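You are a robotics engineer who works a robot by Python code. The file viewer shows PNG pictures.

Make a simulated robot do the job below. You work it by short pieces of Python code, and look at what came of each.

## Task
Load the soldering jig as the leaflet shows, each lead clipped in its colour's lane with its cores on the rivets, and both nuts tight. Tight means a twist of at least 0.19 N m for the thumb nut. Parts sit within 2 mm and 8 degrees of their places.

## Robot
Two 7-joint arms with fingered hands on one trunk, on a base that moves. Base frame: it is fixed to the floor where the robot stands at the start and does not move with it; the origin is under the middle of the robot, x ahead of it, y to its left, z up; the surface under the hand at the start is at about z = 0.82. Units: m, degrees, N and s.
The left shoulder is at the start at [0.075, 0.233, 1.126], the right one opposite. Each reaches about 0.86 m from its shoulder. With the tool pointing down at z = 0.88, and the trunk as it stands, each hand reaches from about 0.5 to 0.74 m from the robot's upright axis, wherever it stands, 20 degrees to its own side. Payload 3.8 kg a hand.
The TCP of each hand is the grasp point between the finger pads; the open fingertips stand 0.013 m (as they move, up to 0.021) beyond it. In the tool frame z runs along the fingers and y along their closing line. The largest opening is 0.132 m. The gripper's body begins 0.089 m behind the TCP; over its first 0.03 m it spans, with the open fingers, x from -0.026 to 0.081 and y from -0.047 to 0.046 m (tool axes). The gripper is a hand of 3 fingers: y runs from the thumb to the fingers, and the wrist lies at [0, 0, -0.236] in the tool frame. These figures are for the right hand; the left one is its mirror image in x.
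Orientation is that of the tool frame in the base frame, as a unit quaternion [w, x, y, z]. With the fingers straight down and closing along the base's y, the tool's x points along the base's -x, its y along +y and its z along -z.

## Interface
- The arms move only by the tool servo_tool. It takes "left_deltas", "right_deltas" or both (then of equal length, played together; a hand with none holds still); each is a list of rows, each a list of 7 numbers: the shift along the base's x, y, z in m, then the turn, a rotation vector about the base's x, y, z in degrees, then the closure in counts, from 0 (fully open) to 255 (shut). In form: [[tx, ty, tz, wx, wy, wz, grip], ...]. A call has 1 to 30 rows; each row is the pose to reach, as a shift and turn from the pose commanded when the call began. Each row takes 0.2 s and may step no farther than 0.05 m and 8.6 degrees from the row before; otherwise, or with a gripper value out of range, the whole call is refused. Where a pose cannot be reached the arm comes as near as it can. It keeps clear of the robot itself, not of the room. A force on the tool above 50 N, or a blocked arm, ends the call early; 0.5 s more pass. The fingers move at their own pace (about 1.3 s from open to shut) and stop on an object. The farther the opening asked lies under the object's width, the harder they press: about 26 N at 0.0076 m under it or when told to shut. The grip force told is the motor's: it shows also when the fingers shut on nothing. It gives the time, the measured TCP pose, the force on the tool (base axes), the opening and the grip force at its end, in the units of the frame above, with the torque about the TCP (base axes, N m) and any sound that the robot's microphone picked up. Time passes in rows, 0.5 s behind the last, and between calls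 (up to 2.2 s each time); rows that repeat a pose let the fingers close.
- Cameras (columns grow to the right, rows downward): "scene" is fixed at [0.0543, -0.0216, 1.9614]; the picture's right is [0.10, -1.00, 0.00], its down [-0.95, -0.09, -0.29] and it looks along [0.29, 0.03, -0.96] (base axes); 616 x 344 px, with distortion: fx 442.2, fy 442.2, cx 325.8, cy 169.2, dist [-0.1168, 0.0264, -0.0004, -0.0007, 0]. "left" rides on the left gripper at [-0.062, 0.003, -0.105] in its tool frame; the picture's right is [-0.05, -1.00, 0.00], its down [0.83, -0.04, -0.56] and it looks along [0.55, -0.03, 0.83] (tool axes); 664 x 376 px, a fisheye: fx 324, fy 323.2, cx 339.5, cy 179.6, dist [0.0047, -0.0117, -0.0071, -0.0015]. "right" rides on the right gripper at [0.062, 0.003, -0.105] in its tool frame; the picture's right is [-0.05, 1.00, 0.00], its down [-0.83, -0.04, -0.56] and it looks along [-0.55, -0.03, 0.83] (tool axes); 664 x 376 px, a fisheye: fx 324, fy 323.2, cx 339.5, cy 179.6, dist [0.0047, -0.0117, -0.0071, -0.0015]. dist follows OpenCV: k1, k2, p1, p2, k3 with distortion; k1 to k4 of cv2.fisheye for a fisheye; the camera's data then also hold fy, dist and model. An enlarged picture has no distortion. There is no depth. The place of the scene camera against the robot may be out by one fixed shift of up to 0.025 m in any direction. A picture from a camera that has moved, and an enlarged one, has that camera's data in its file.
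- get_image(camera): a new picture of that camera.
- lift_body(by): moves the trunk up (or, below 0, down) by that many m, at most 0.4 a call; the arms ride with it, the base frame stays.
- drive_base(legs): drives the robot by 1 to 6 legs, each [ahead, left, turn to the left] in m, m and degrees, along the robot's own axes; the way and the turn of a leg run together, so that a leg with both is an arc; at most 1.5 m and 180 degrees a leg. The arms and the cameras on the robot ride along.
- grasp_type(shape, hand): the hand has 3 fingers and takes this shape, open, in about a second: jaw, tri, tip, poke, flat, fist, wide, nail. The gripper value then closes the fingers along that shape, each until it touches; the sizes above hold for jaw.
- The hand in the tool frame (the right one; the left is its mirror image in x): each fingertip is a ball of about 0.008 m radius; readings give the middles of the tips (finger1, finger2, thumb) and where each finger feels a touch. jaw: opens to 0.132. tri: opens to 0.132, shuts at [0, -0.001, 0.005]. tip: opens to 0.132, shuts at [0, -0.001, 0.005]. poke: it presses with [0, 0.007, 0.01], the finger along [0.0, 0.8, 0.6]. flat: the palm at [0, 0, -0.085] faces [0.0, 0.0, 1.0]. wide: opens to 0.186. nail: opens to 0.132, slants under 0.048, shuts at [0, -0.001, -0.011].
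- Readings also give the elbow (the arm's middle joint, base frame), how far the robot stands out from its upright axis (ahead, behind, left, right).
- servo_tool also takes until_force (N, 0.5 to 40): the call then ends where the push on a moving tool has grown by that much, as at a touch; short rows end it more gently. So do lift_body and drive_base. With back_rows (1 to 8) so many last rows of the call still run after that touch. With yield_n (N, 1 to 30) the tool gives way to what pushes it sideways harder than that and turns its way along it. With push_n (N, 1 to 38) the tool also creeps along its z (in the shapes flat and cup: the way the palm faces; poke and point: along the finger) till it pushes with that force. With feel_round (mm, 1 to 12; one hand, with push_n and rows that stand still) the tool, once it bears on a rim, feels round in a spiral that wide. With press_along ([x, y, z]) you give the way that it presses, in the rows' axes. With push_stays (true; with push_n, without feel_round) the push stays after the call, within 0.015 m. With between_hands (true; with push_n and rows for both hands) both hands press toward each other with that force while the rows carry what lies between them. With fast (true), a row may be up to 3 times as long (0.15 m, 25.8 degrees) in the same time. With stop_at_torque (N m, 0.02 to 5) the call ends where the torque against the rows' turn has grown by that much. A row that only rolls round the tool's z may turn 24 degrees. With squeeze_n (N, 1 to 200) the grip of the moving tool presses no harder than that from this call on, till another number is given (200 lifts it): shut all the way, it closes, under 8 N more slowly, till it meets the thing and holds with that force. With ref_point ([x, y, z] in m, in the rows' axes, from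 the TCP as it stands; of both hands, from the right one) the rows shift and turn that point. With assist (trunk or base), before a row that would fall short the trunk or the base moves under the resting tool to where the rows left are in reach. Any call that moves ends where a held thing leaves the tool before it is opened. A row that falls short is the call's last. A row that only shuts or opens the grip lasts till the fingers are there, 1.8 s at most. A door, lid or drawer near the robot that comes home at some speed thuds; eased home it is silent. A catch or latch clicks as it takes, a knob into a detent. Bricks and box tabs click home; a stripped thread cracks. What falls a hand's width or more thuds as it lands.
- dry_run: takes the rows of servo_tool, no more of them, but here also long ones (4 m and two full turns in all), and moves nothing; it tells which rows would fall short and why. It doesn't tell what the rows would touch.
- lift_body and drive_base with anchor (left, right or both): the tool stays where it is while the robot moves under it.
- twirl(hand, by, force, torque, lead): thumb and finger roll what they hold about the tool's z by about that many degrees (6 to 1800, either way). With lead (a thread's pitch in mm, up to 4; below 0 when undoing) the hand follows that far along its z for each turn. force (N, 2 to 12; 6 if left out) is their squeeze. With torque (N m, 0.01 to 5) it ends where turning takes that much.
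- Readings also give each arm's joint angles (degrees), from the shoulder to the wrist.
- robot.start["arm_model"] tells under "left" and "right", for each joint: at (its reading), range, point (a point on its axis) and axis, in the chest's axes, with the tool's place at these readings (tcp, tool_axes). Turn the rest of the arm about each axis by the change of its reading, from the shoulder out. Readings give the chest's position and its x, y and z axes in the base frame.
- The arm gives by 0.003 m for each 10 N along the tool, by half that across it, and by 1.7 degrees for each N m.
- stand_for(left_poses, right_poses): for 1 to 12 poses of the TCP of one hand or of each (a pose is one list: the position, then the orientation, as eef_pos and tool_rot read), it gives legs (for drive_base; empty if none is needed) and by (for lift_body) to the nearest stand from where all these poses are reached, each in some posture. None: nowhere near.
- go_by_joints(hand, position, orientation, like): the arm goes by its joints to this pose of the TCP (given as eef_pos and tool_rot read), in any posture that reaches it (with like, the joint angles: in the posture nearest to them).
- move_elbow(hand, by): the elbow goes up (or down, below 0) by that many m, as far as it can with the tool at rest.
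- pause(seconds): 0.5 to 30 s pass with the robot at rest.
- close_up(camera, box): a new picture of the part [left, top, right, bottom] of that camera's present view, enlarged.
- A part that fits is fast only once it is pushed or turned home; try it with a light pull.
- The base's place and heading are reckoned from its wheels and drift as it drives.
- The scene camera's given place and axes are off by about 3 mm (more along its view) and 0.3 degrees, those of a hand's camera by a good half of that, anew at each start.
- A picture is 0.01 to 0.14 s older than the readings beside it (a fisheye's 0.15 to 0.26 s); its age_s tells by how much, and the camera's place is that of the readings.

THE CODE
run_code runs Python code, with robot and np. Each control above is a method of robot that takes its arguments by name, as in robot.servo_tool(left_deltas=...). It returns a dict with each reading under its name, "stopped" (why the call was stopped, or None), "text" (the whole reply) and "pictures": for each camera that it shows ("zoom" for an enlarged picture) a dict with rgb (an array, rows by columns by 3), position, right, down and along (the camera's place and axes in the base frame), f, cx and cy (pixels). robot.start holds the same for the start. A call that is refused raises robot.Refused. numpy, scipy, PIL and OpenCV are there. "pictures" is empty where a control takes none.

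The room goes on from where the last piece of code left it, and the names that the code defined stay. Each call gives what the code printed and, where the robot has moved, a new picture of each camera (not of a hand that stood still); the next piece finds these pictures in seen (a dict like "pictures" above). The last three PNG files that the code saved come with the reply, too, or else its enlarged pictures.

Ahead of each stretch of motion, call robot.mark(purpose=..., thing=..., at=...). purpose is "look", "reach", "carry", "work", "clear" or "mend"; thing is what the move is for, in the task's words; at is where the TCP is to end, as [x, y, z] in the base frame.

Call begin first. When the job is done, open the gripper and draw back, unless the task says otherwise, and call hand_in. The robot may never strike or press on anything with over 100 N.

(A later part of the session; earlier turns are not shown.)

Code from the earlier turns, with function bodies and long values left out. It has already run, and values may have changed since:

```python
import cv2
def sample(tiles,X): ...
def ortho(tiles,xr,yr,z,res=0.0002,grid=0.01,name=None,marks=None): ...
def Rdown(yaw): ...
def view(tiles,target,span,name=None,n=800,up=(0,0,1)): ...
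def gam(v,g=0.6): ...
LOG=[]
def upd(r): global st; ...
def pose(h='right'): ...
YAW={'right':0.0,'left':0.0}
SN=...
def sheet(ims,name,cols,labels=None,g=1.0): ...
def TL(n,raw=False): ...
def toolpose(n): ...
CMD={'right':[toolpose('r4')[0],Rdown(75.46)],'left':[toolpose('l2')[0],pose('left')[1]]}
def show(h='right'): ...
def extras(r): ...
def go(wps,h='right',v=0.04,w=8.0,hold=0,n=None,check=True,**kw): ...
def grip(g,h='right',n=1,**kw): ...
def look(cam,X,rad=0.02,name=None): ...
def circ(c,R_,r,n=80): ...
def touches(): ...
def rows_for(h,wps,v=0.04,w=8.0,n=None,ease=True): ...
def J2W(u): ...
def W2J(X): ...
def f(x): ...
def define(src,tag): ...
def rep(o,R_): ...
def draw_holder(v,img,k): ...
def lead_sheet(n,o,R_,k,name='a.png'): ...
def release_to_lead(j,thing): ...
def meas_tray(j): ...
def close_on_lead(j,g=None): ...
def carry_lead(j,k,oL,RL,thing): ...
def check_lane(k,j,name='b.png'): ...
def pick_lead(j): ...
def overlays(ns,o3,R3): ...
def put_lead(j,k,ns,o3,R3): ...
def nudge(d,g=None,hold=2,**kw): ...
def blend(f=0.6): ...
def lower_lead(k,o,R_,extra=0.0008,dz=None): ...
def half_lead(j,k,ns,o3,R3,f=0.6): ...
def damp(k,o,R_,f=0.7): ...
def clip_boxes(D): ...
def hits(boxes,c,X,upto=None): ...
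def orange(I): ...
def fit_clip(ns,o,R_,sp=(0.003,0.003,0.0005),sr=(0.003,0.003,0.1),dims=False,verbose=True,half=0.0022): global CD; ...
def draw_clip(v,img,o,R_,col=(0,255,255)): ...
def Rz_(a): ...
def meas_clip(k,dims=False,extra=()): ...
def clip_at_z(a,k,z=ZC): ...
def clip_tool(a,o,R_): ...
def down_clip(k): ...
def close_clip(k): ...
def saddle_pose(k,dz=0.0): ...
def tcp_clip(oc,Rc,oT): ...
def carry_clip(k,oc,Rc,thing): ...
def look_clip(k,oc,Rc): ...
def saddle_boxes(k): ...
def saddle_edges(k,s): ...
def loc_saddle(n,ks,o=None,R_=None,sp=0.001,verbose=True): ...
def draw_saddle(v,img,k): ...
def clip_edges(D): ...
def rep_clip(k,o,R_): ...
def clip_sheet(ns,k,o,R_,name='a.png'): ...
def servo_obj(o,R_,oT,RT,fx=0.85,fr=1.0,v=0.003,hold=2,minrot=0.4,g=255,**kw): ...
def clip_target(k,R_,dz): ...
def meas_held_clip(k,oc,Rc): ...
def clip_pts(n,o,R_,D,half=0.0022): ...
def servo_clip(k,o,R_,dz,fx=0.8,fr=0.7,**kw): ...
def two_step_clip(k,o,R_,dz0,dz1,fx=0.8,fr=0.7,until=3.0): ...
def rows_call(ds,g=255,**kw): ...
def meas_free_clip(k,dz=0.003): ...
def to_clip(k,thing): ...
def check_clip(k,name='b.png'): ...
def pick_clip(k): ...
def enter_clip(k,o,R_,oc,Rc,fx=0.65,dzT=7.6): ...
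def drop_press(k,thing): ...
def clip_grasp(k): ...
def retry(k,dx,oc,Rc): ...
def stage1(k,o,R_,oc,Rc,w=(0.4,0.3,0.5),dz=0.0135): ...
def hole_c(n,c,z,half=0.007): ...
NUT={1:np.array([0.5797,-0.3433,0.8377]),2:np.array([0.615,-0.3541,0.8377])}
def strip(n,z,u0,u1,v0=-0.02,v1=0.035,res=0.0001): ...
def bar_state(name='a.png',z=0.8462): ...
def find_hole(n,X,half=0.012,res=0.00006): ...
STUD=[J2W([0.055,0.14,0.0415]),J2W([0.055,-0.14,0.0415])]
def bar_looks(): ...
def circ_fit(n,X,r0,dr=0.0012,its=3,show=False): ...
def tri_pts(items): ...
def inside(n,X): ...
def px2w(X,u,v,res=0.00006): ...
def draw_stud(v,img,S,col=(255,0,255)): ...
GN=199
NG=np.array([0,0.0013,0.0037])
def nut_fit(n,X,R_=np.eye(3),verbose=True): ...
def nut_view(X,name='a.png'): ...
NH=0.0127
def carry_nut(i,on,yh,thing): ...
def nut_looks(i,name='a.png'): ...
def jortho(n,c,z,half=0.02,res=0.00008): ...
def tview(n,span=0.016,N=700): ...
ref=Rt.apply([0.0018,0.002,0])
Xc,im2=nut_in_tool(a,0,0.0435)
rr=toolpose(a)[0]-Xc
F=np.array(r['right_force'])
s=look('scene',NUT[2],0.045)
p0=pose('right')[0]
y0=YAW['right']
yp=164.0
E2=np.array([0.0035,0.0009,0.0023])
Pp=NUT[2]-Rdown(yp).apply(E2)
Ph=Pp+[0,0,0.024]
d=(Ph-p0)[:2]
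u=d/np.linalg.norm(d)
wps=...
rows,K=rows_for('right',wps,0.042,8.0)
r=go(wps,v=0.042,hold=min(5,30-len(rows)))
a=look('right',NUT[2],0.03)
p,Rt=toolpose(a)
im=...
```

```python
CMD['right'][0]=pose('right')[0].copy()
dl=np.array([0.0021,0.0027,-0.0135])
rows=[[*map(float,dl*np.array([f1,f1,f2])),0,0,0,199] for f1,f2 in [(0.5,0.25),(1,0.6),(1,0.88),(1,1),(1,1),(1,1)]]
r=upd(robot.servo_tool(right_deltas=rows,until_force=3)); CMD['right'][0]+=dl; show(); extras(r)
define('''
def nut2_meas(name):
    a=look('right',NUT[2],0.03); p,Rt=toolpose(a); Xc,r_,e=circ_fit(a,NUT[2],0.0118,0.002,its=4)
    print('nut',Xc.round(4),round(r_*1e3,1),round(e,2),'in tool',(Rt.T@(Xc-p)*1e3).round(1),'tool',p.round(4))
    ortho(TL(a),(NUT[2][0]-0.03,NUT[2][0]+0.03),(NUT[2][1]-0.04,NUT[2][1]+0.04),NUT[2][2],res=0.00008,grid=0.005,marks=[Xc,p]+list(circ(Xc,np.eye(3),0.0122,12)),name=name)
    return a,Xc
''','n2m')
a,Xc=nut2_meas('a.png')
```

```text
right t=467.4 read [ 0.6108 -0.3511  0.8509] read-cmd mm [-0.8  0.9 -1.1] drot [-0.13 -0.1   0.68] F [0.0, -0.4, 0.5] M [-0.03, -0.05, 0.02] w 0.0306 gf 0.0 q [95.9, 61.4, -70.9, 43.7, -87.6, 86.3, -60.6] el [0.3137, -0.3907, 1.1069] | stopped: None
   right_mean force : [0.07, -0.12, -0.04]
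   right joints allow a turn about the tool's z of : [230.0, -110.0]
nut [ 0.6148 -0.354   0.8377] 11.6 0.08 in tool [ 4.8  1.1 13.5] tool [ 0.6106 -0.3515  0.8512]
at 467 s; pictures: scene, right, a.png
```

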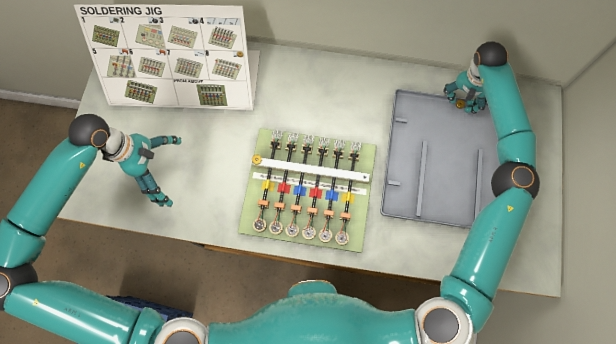

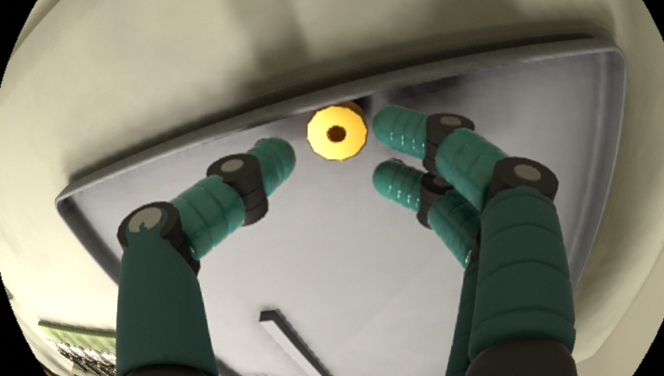

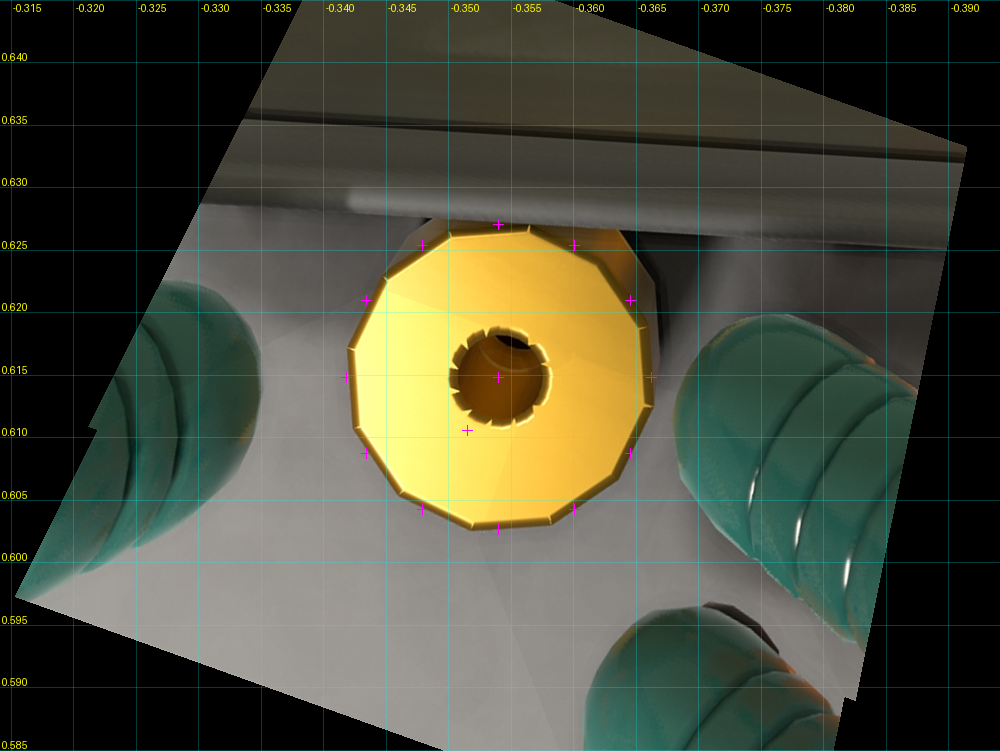

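```python
dl=np.array([0.0011,-0.0005,-0.0112])
rows=[[*map(float,dl*np.array([f1,f1,f2])),0,0,0,199] for f1,f2 in [(0.6,0.2),(1,0.5),(1,0.75),(1,0.92),(1,1),(1,1)]]
r=upd(robot.servo_tool(right_deltas=rows,until_force=3)); CMD['right'][0]+=dl; show(); extras(r)
a,Xc=nut2_meas('b.png')
```

```text
right t=468.8 read [ 0.6119 -0.3513  0.8373] read-cmd mm [-0.8  1.2 -3.5] drot [-0.13 -0.1   0.68] F [0.4, 0.0, -0.5] M [-0.02, 0.0, -0.01] w 0.0306 gf 0.0 q [95.0, 60.4, -71.0, 42.5, -87.7, 85.2, -61.2] el [0.3168, -0.3855, 1.1013] | stopped: None
   right joints allow a turn about the tool's z of : [230.0, -110.0]
nut [ 0.6157 -0.3544  0.8377] 11.4 0.08 in tool [4.8 1.9 0.7] tool [ 0.6117 -0.3512  0.8384]
at 469 s; pictures: scene, right, b.png
```

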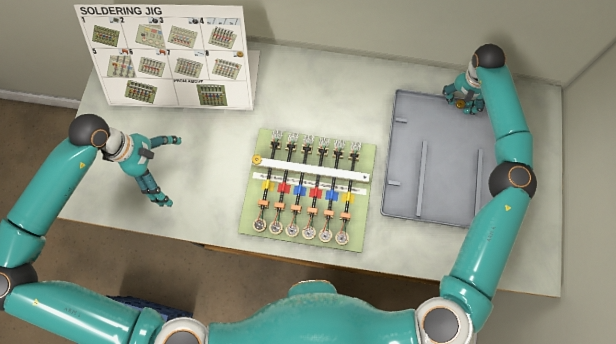

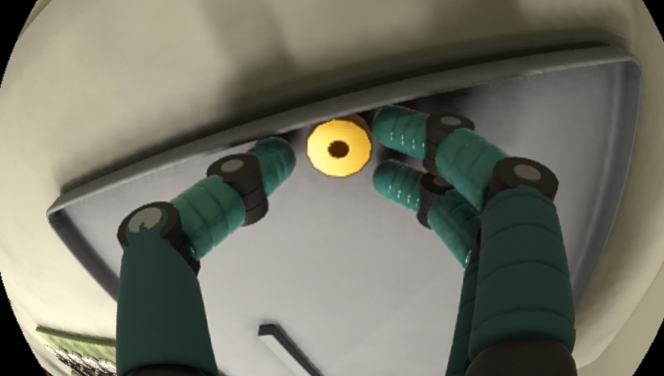

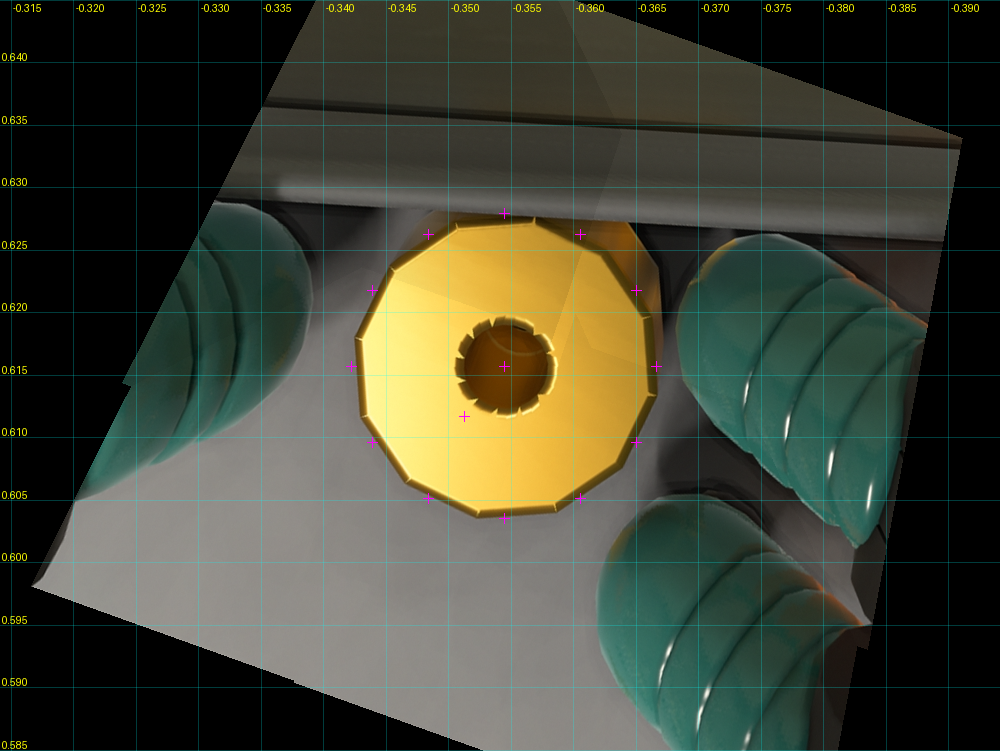

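```python
r=grip(255,n=2,squeeze_n=9)
a,Xc=nut2_meas('a.png')
```

```text
right t=470.1 read [ 0.6119 -0.3514  0.8377] read-cmd mm [-0.8  1.1 -3.1] drot [-0.13 -0.1   0.68] F [0.2, -0.4, 0.0] M [-0.02, 0.01, -0.01] w 0.0164 gf 5.0 q [95.1, 60.5, -70.9, 42.5, -87.7, 85.2, -61.2] el [0.3168, -0.3855, 1.1013] | stopped: None
   right_mean force : [0.01, -0.07, 0.14]
   right_touch : [None, [-0.0056, 0.0078, 0.0062], [0.0003, -0.0118, 0.0036]]
   right joints allow a turn about the tool's z of : [230.0, -110.0]
   tips [[0.0121, 0.0198, 0.0055], [-0.0115, 0.0107, 0.0054], [0.0, -0.0195, 0.0037]]
nut [ 0.6155 -0.3538  0.8377] 11.5 0.09 in tool [4.4 1.2 1.1] tool [ 0.6117 -0.3513  0.8388]
at 470 s; pictures: scene, right, a.png
```

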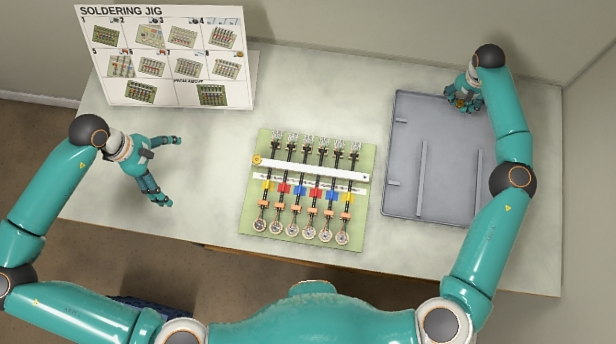

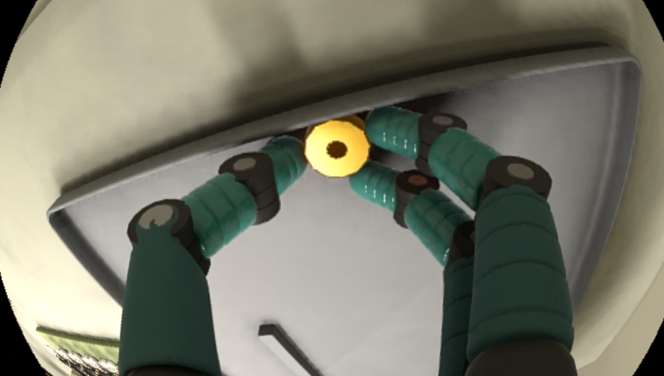

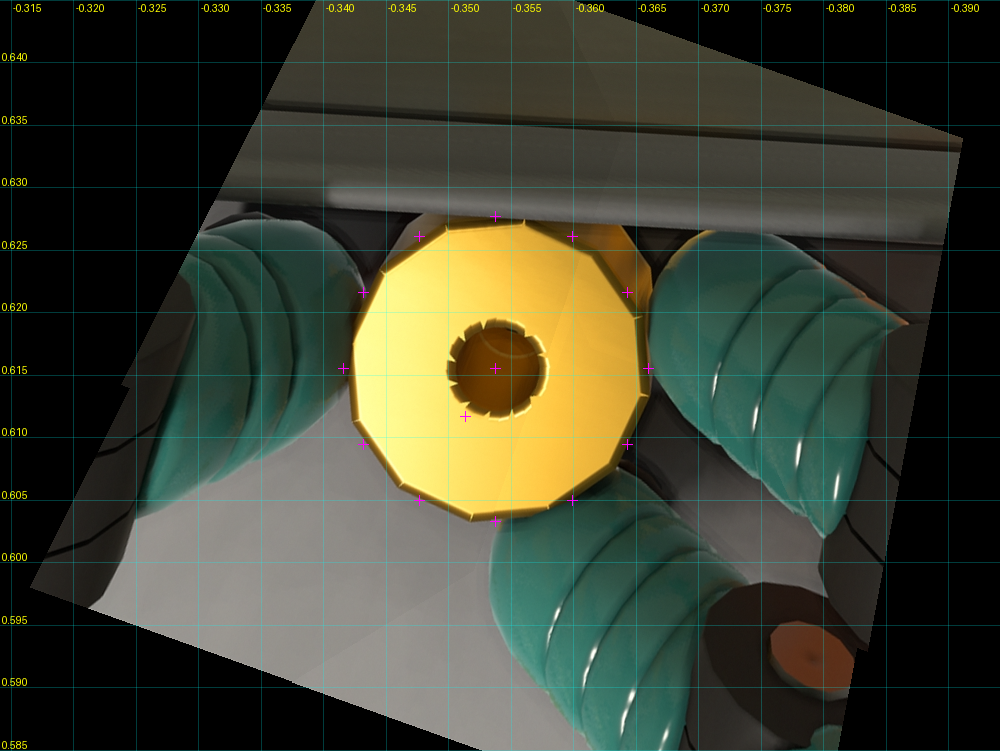

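```python
r=grip(255,n=2,squeeze_n=9)
a,Xc=nut2_meas('b.png')
```

```text
right t=471.0 read [ 0.6119 -0.3514  0.8375] read-cmd mm [-0.8  1.1 -3.3] drot [-0.13 -0.1   0.68] F [0.7, -0.1, -0.4] M [0.04, 0.01, 0.0] w 0.0157 gf 6.7 q [95.0, 60.4, -70.9, 42.5, -87.7, 85.2, -61.2] el [0.3168, -0.3855, 1.1013] | stopped: None
   right_mean force : [-0.36, 0.13, -0.15]
   right_touch : [[0.0097, 0.0129, 0.0043], [-0.006, 0.0061, 0.005], [0.0012, -0.0094, 0.0042]]
   right joints allow a turn about the tool's z of : [230.0, -110.0]
   tips [[0.0122, 0.0193, 0.0056], [-0.0122, 0.0103, 0.0055], [0.0, -0.0162, 0.003]]
nut [ 0.6162 -0.3548  0.8377] 11.6 0.22 in tool [5.3 2.  0.9] tool [ 0.6117 -0.3514  0.8386]
at 471 s; pictures: scene, b.png
```

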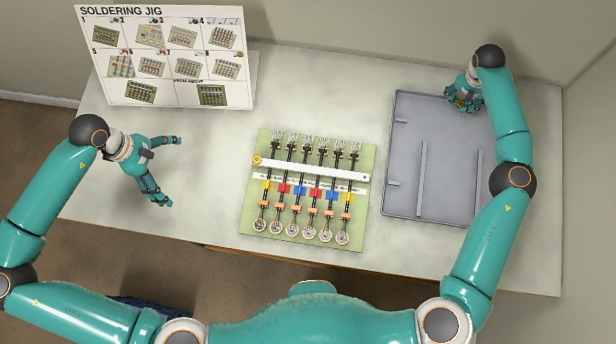

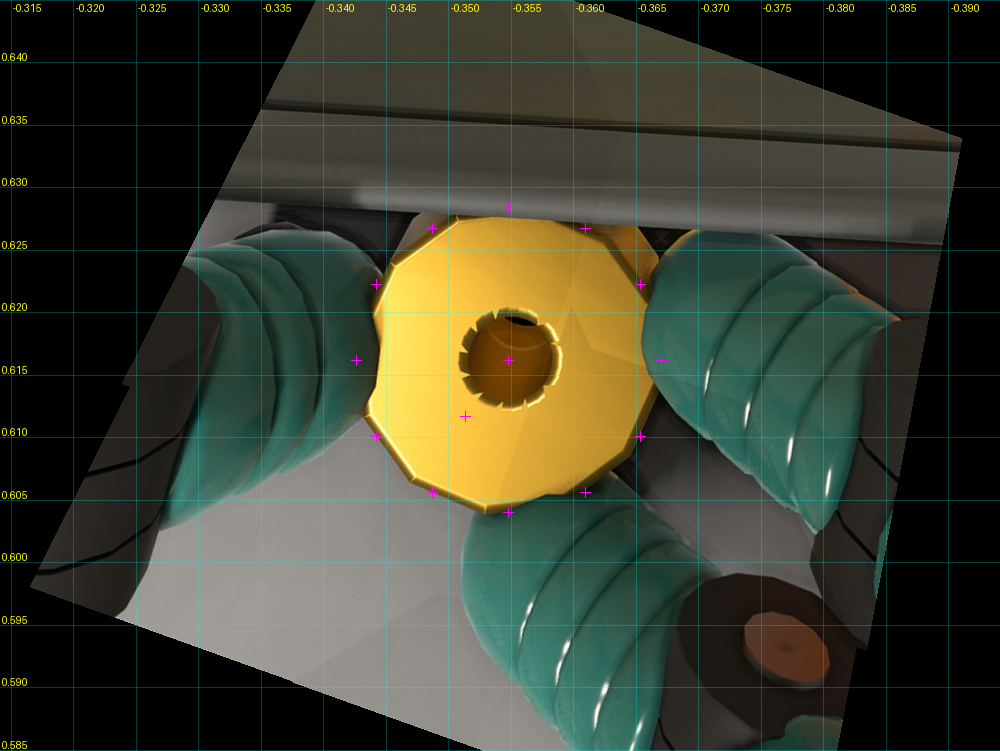

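```python
robot.mark(purpose='carry',thing='second thumb nut to the right stud',at=[0.372,-0.100,0.886])
dl=np.array([-0.006,0.002,0.009])
rows=[[*map(float,dl*np.array([f1,f1,f2])),0,0,0,255] for f1,f2 in [(0.15,0.15),(0.5,0.5),(0.85,0.85),(1,1),(1,1),(1,1)]]
r=upd(robot.servo_tool(right_deltas=rows)); CMD['right'][0]=pose('right')[0].copy(); show(); extras(r); print(r['right_fingertips'])
define('''
def nut_hand(name,g=(0.005,0.002,0.0025)):
    p,Rt=pose('right'); X=p+Rt.apply(g); a=look('right',X-[0,0,0.003],0.02); p,Rt=toolpose(a); X=p+Rt@np.array(g)
    Xc,r_,e=circ_fit(a,X,0.0118,0.002,its=4)
    print('nut',Xc.round(4),round(r_*1e3,2),round(e,2),'in tool',(Rt.T@(Xc-p)*1e3).round(1),'tool',p.round(4))
    im=np.array(ortho(TL(a),(X[0]-0.02,X[0]+0.02),(X[1]-0.02,X[1]+0.02),X[2],res=0.00005,grid=0.005,marks=[Xc,p]+list(circ(Xc,np.eye(3),0.0122,12))))
    sv(im,name); return a,Xc
''','nh')
a,Xc=nut_hand('a.png')
```

```text
right t=472.3 read [ 0.6054 -0.3493  0.8485] read-cmd mm [0. 0. 0.] drot [-0.13 -0.1   0.68] F [-0.8, -0.4, 0.1] M [-0.01, -0.01, 0.01] w 0.016 gf 6.4 q [95.1, 62.7, -70.7, 46.8, -87.5, 85.8, -58.8] el [0.3111, -0.3948, 1.1063] | stopped: None
   right_mean force : [-0.22, 0.16, -0.43]
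   right_touch : [[0.0088, 0.0138, 0.0042], [-0.0056, 0.0053, 0.0047], [0.0005, -0.0092, 0.0043]]
   right joints allow a turn about the tool's z of : [230.0, -110.0]
[[0.0122, 0.0193, 0.0056], [-0.0122, 0.0103, 0.0055], [0.0, -0.0162, 0.003]]
nut [ 0.6094 -0.3527  0.8464] 11.81 0.16 in tool [4.5 1.6 2.5] tool [ 0.6056 -0.3499  0.849 ]
at 472 s; pictures: scene, right, a.png
```

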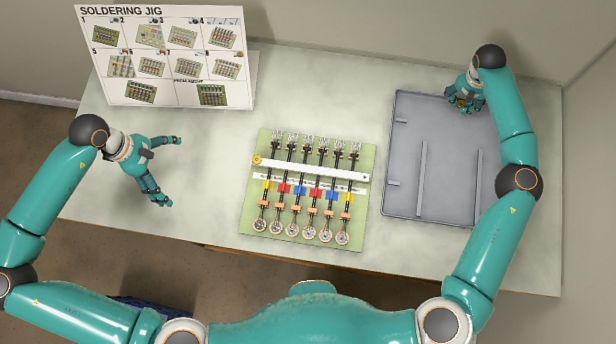

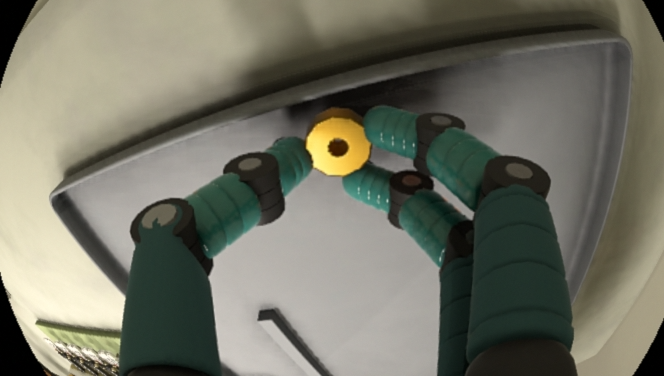

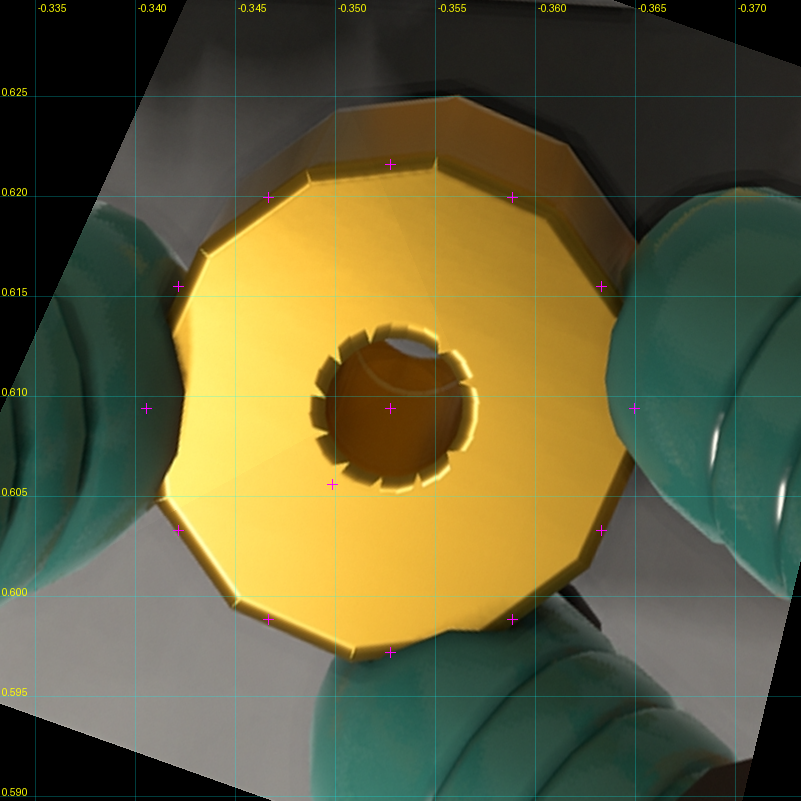

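```python
names=[k for k in SN.keys()][-6:]; print(names)
define('''
def bore_view(n,Xg,tilt=(0,0),N=700,span=0.03):
    Xc,r_,e=circ_fit(n,Xg,0.0118,0.002,its=4); Xh,rh,e2=circ_fit(n,Xc,0.0040,0.0005,its=3)
    v=view(TL(n),Xh,span,n=N); img=np.ascontiguousarray(gam(v['rgb'],0.55))
    Rn=Rot.from_rotvec([tilt[0],tilt[1],0],degrees=True).as_matrix()
    for dz,r,col in ((0,0.0040,(0,255,0)),(0.0005,0.0034,(0,255,255)),(0.008,0.0034,(255,0,255)),(0.0127,0.0034,(255,0,0)),(0.0005,0.0122,(0,255,0)),(0.0078,0.0122,(255,0,255))):
        dots(v,img,circ(Xh-Rn@np.array([0,0,dz]),Rn,r,36 if r<0.01 else 72),col,1)
    return img,Xh
''','bore')
i1,_=bore_view(names[-4],NUT[2]+[0.0005,0,0],span=0.034,N=900); i2,_=bore_view(a,Xc,span=0.034,N=900)
sheet([i1,i2],'b.png',2)
```

```text
['r_295', 'r_296', 'r_297', 'r_298', 'r_299', 'r_300']
at 472 s; pictures: b.png
```

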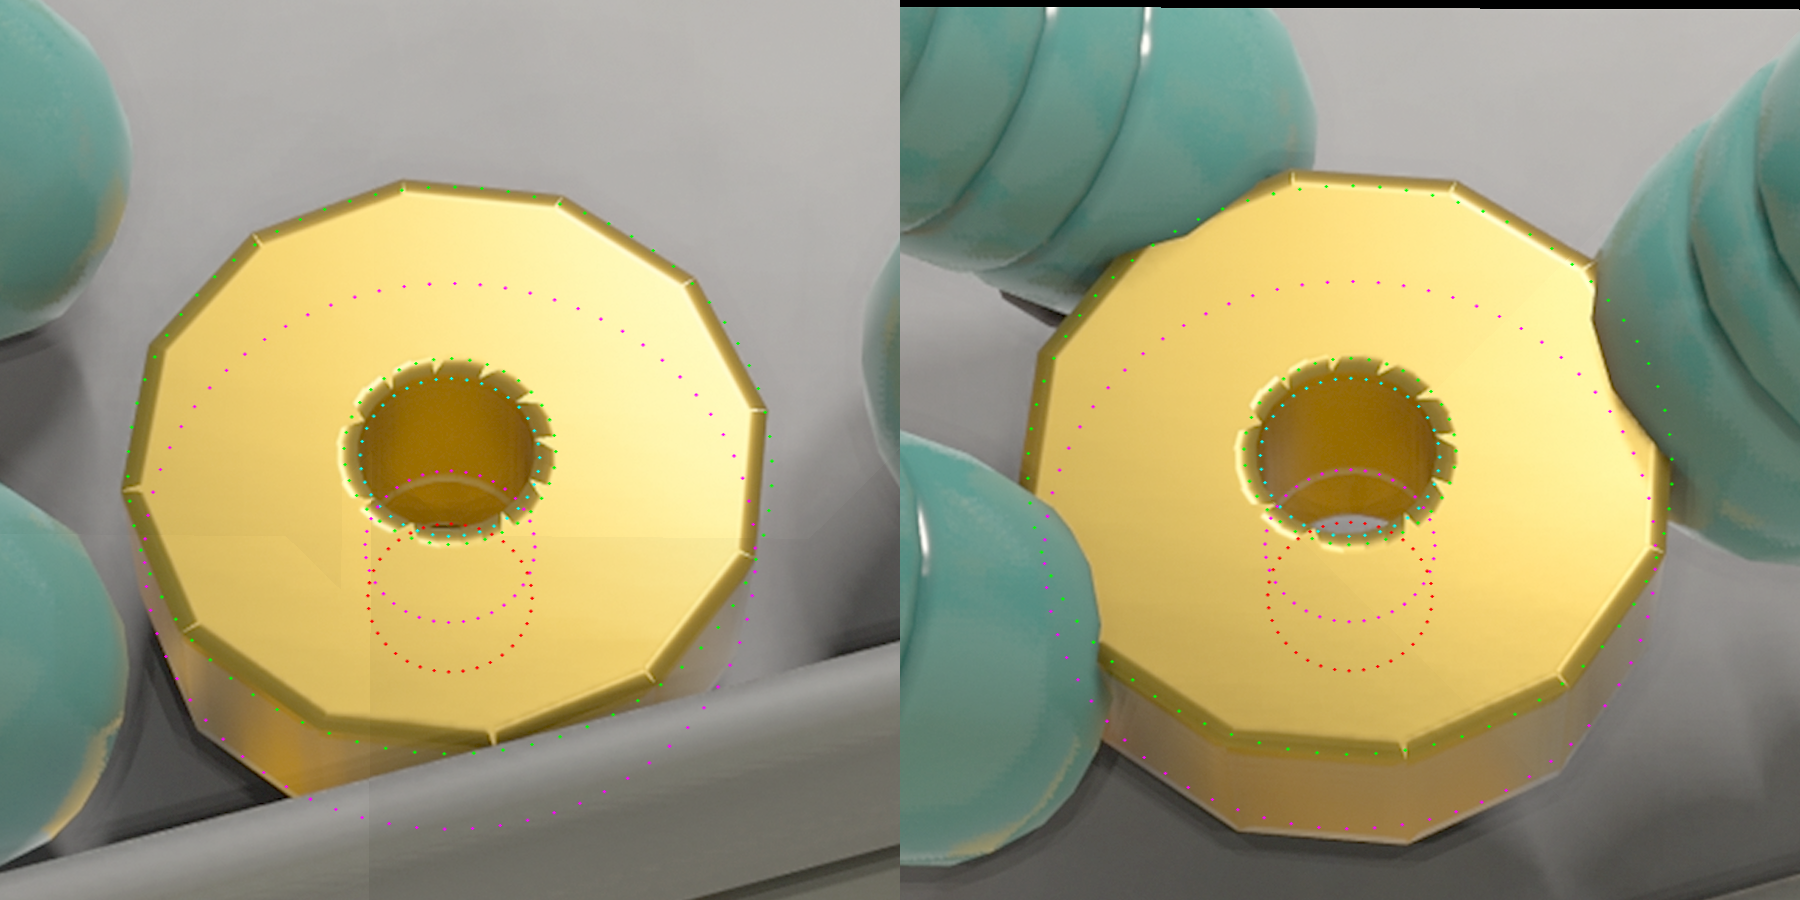

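```python
on=np.array([0.0050,0.0017,0.0012]); yh=295.0
p0=pose('right')[0].copy(); CMD['right']=[p0.copy(),Rdown(YAW['right'])]; y0=YAW['right']
Ph=STUD[1]+[0,0,NH+0.0055]-Rdown(yh).apply(on); print(Ph)
robot.mark(purpose='carry',thing='second thumb nut to the right stud',at=[float(x) for x in Ph-[0,0,0.009]])
d=(Ph-p0)[:2]; u=d/np.linalg.norm(d)
wps=[(np.r_[p0[:2]+u*0.008,0.866],y0+3,255),(np.r_[p0[:2]+u*0.04,0.89],y0+(yh-y0)*0.13,255),(np.r_[p0[:2]+d*0.55,0.912],y0+(yh-y0)*0.58,255),(np.r_[Ph[:2]-u*0.02,0.906],yh+(y0-yh)*0.04,255),(Ph,yh,255)]
rows,K=rows_for('right',wps,0.035,8.0); print(len(rows))
r=go(wps,v=0.035,hold=min(5,30-len(rows))); print(touches(),r['right_fingertips'])
Pg=pose('right')[0]+pose('right')[1].apply(on)
a,b=nut_meas(1,Pg,name='a.png'); print(W2J(Pg)*1e3,toolpose(a)[0])
```

```text
[ 0.3729 -0.1054  0.8937]
18
right t=477.0 read [ 0.3726 -0.1047  0.8932] read-cmd mm [-0.3  0.7 -0.5] drot [ 0.35 -0.09  0.41] F [0.5, -0.3, -0.6] M [0.03, 0.0, -0.01] w 0.016 gf 6.7 q [98.3, 64.1, -67.6, 116.3, -87.9, 90.1, -121.1] el [0.3086, -0.3969, 1.1261] | stopped: None
   right_mean force : [0.21, -0.08, -0.54]
   right_touch : [[0.0083, 0.0129, 0.0043], [-0.0061, 0.0054, 0.005], [0.001, -0.0088, 0.0039]]
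   right joints allow a turn about the tool's z of : [290.0, -50.0]
3 [[0.0122, 0.0193, 0.0056], [-0.0122, 0.0103, 0.0055], [0.0, -0.0162, 0.003]]
[  54.7104 -139.3422   59.1988] [ 0.3725 -0.105   0.8932]
at 477 s; pictures: scene, right, a.png
```

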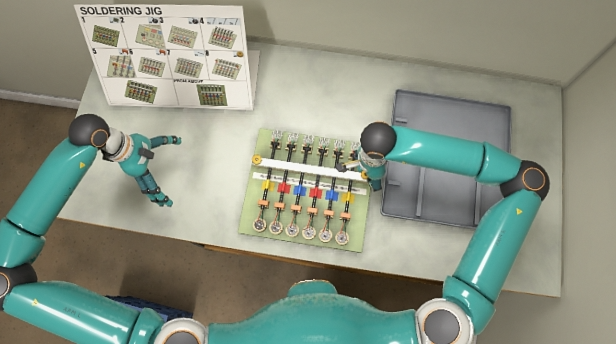

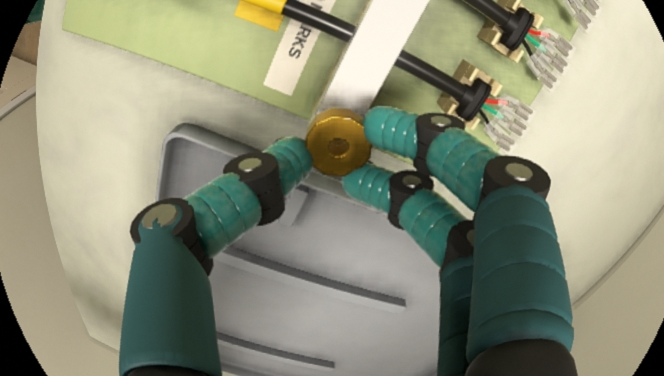

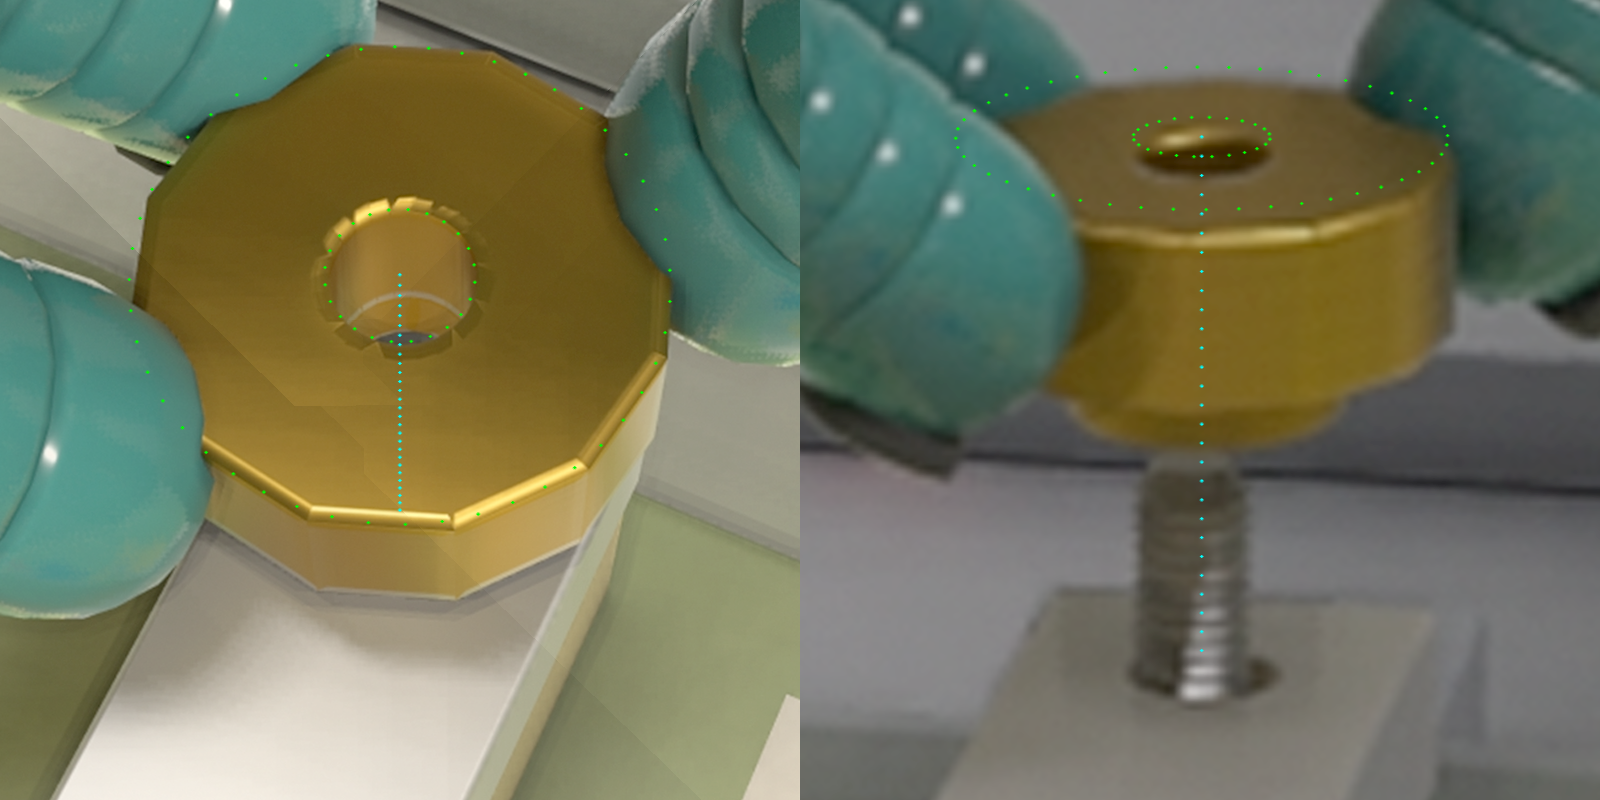

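```python
s=look('scene',J2W(np.array([0.055,-0.14,0.04])),0.04)
a3=look('right',J2W(np.array([[0.02,-0.15,0.0],[0.09,-0.15,0.0],[0.055,-0.11,0.02]])),0.02)
print([k for k in SN.keys() if k.startswith('s_')][-8:])
s0=look('scene',J2W(np.array([0.055,0.14,0.04])),0.03)
C=(Pg+STUD[1])/2-[0,0,0.008]
def jo(n,xr,yr,z,res=0.0001):
    xs=np.arange(xr[1],xr[0],-res); ys=np.arange(yr[1],yr[0],-res); U,V=np.meshgrid(xs,ys,indexing='ij')
    img=np.ascontiguousarray(sample(TL(n),J2W(np.c_[U.ravel(),V.ravel(),np.full(U.size,z)])).reshape(*U.shape,3).clip(0,255).astype(np.uint8))
    for x in np.arange(np.ceil(xr[0]*200)/200,xr[1],0.005):
        k=int(round((xr[1]-x)/res)); cv2.line(img,(0,k),(8,k),(255,255,0),1); cv2.putText(img,'%d'%round(x*1e3),(10,k+4),0,0.35,(255,255,0),1)
    for y in np.arange(np.ceil(yr[0]*200)/200,yr[1],0.005):
        k=int(round((yr[1]-y)/res)); cv2.line(img,(k,0),(k,img.shape[0]),(255,255,0),1) if int(round(y*1e3))%20==0 else cv2.line(img,(k,0),(k,8),(255,255,0),1); cv2.putText(img,'%d'%round(y*1e3),(k+2,20),0,0.35,(255,255,0),1)
    return img
sheet([gam(view(TL(s),C,0.07,n=800)['rgb'],0.7),jo(a3,(0.01,0.09),(-0.175,-0.10),0.0)],'b.png',2)
```

```text
['s_238', 's_246', 's_249', 's_252', 's_262', 's_265', 's_294', 's_303']
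at 477 s; pictures: b.png
```

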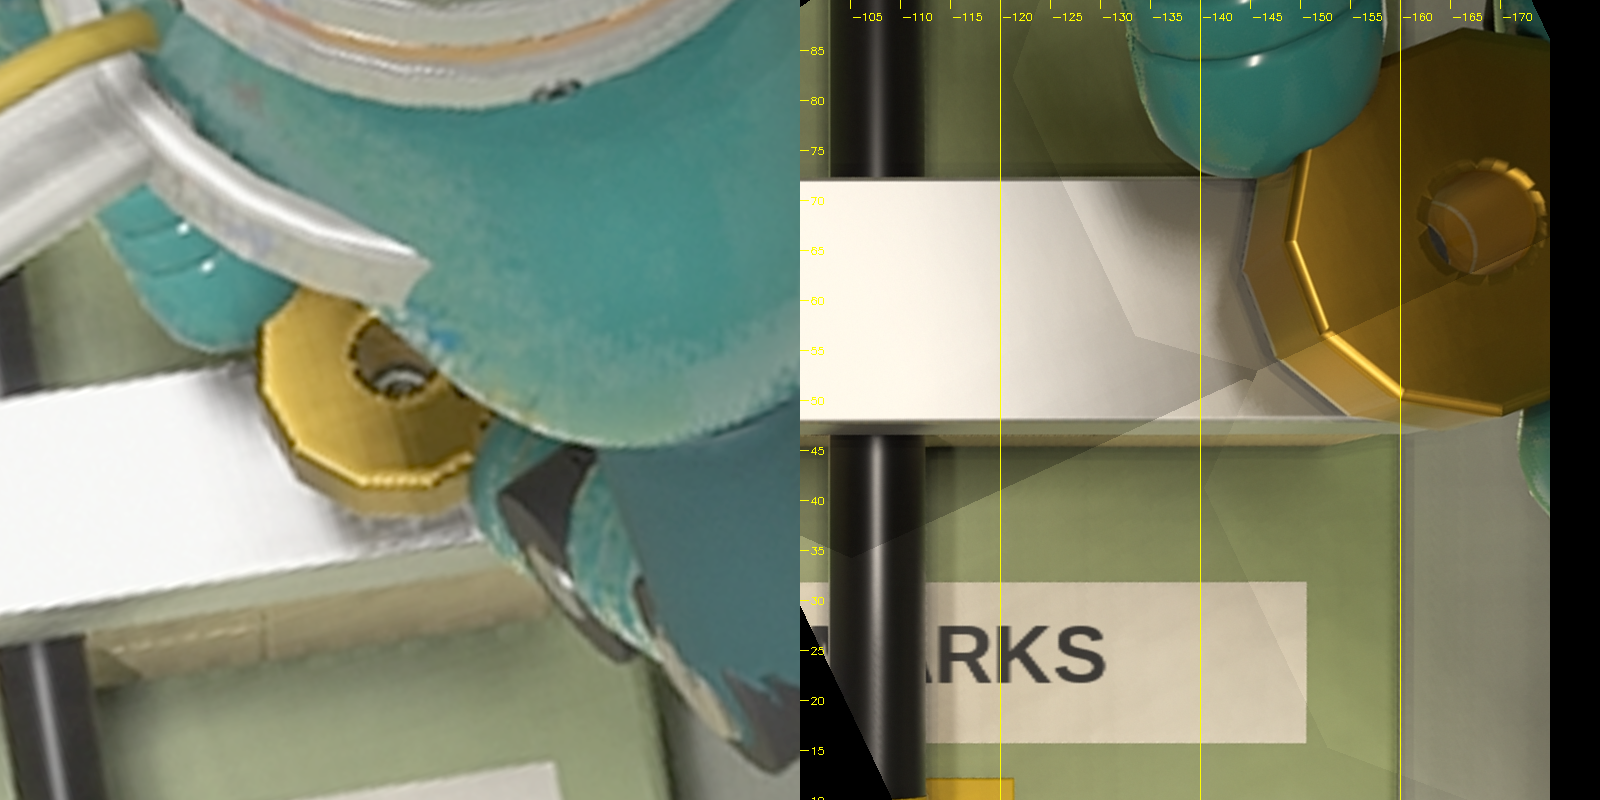

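```python
s=look('scene',Pg,0.016)
def cover(n,X):
    return sample(TL(n),np.array([X])).sum()>0
cands=[k for k in SN.keys() if k.startswith('s_') and cover(k,STUD[1])]; print(cands)
Xs,rs,e=circ_fit(s,Pg,0.0120,0.0015,its=4); print('scene nut',W2J(Xs)*1e3,rs,e)
Xr,rs,e=circ_fit(a,Pg,0.0120,0.0015,its=4); print('right nut',W2J(Xr)*1e3,rs,e)
ims=[jortho(s,(0.055,-0.14),W2J(Pg)[2],half=0.016,res=0.00005),jortho(s,(0.055,-0.14),0.0415,half=0.016,res=0.00005)]
for k in cands[-4:-2]: ims.append(jortho(k,(0.055,-0.14),0.0415,half=0.016,res=0.00005))
for i in ims: cv2.drawMarker(i,(320,320),(255,0,255),0,14,1)
sheet(ims,'a.png',2,g=0.8,labels=[s,s]+cands[-4:-2])
```

```text
['s_238', 's_246', 's_249', 's_252', 's_303', 's_306']
scene nut [  53.9335 -139.4485   59.1988] 0.011724507696162383 0.1668259671984665
right nut [  54.5302 -139.7153   59.1988] 0.01215353622563404 0.27358036459676843
at 477 s; pictures: a.png
```

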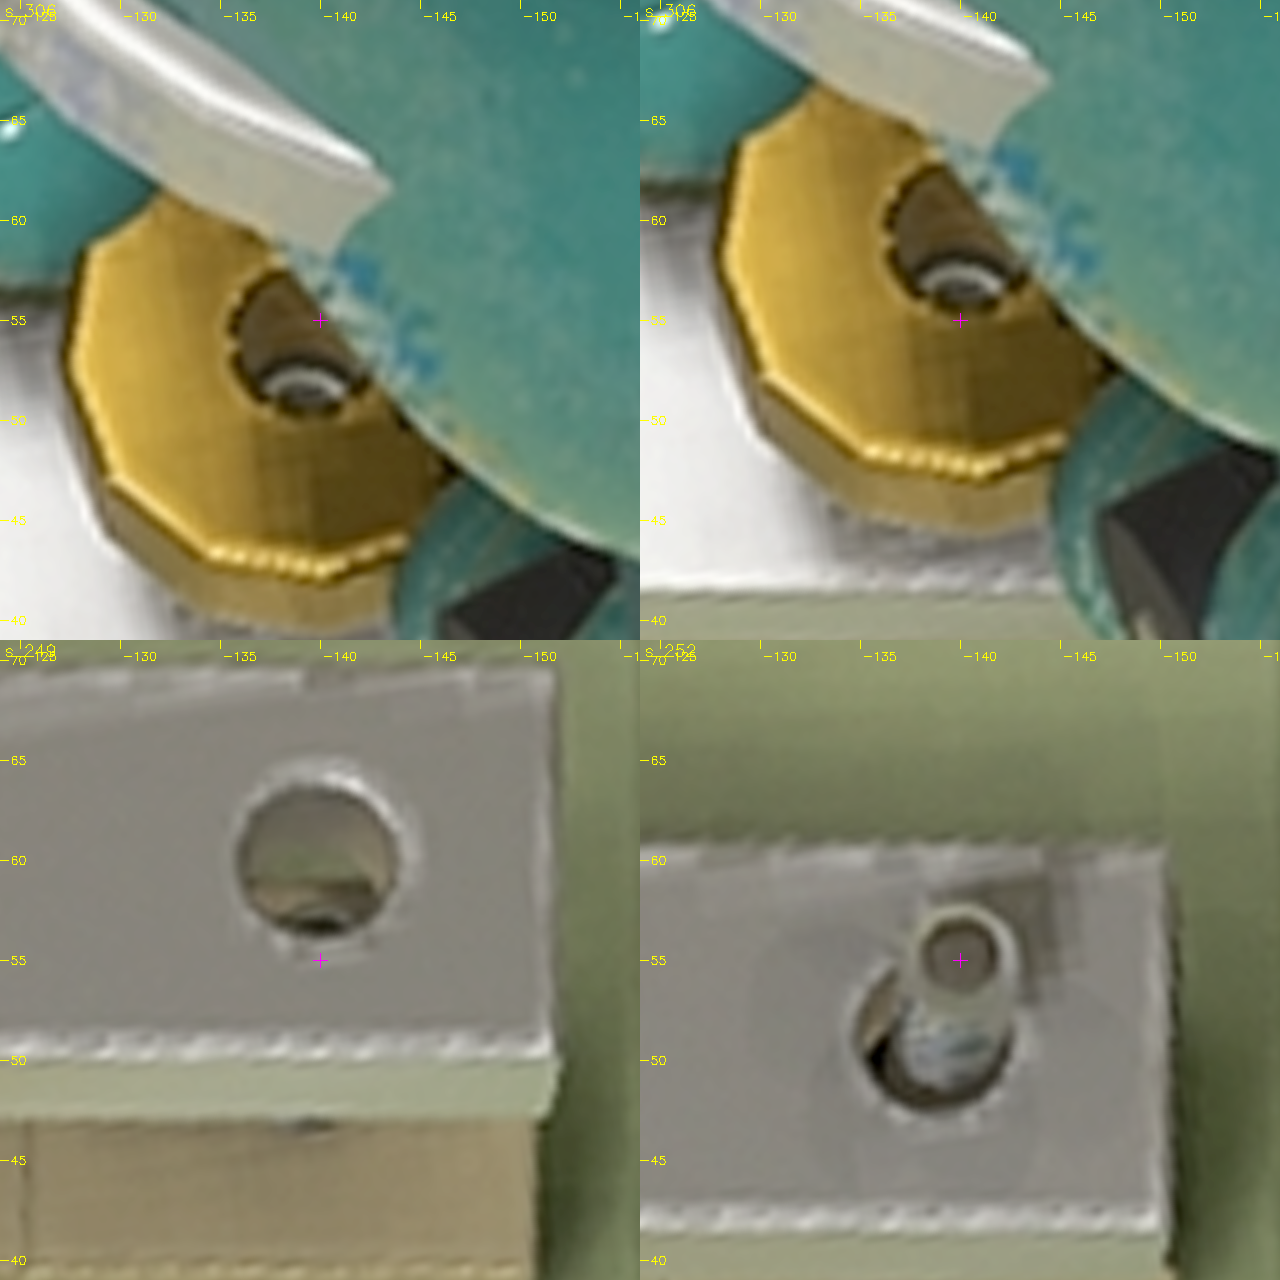

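```python
p_b=pose('right')[0].copy(); Pg0=J2W(np.array([0.0541,-0.13945,0.0585]))
ds=[[0.5,-0.1,-0.6],[0.8,-0.15,-1.5]]+[[0.8,-0.15,-z] for z in np.arange(2.4,8.0,0.8)]
r=rows_call(ds,until_force=2.5); print(r['right_fingertips'])
Pg=Pg0+pose('right')[0]-p_b
a,b=nut_meas(1,Pg,name='b.png'); print(W2J(Pg)*1e3)
```

```text
right t=479.3 read [ 0.3737 -0.1057  0.8868] read-cmd mm [ 0.  -0.1  0.3] drot [ 0.35 -0.09  0.41] F [-0.7, 0.0, 0.6] M [-0.02, 0.0, -0.03] w 0.016 gf 6.2 q [97.7, 64.1, -67.9, 116.0, -88.6, 89.7, -121.5] el [0.3091, -0.3969, 1.1235] | stopped: None
   right_touch : [[0.0089, 0.0131, 0.0041], [-0.0058, 0.0056, 0.0053], [0.0004, -0.0104, 0.0049]]
   right joints allow a turn about the tool's z of : [290.0, -50.0]
[[0.0119, 0.0177, 0.0041], [-0.0122, 0.0103, 0.0055], [0.0, -0.0162, 0.003]]
[  55.2603 -140.3794   52.1   ]
at 479 s; pictures: scene, right, b.png
```

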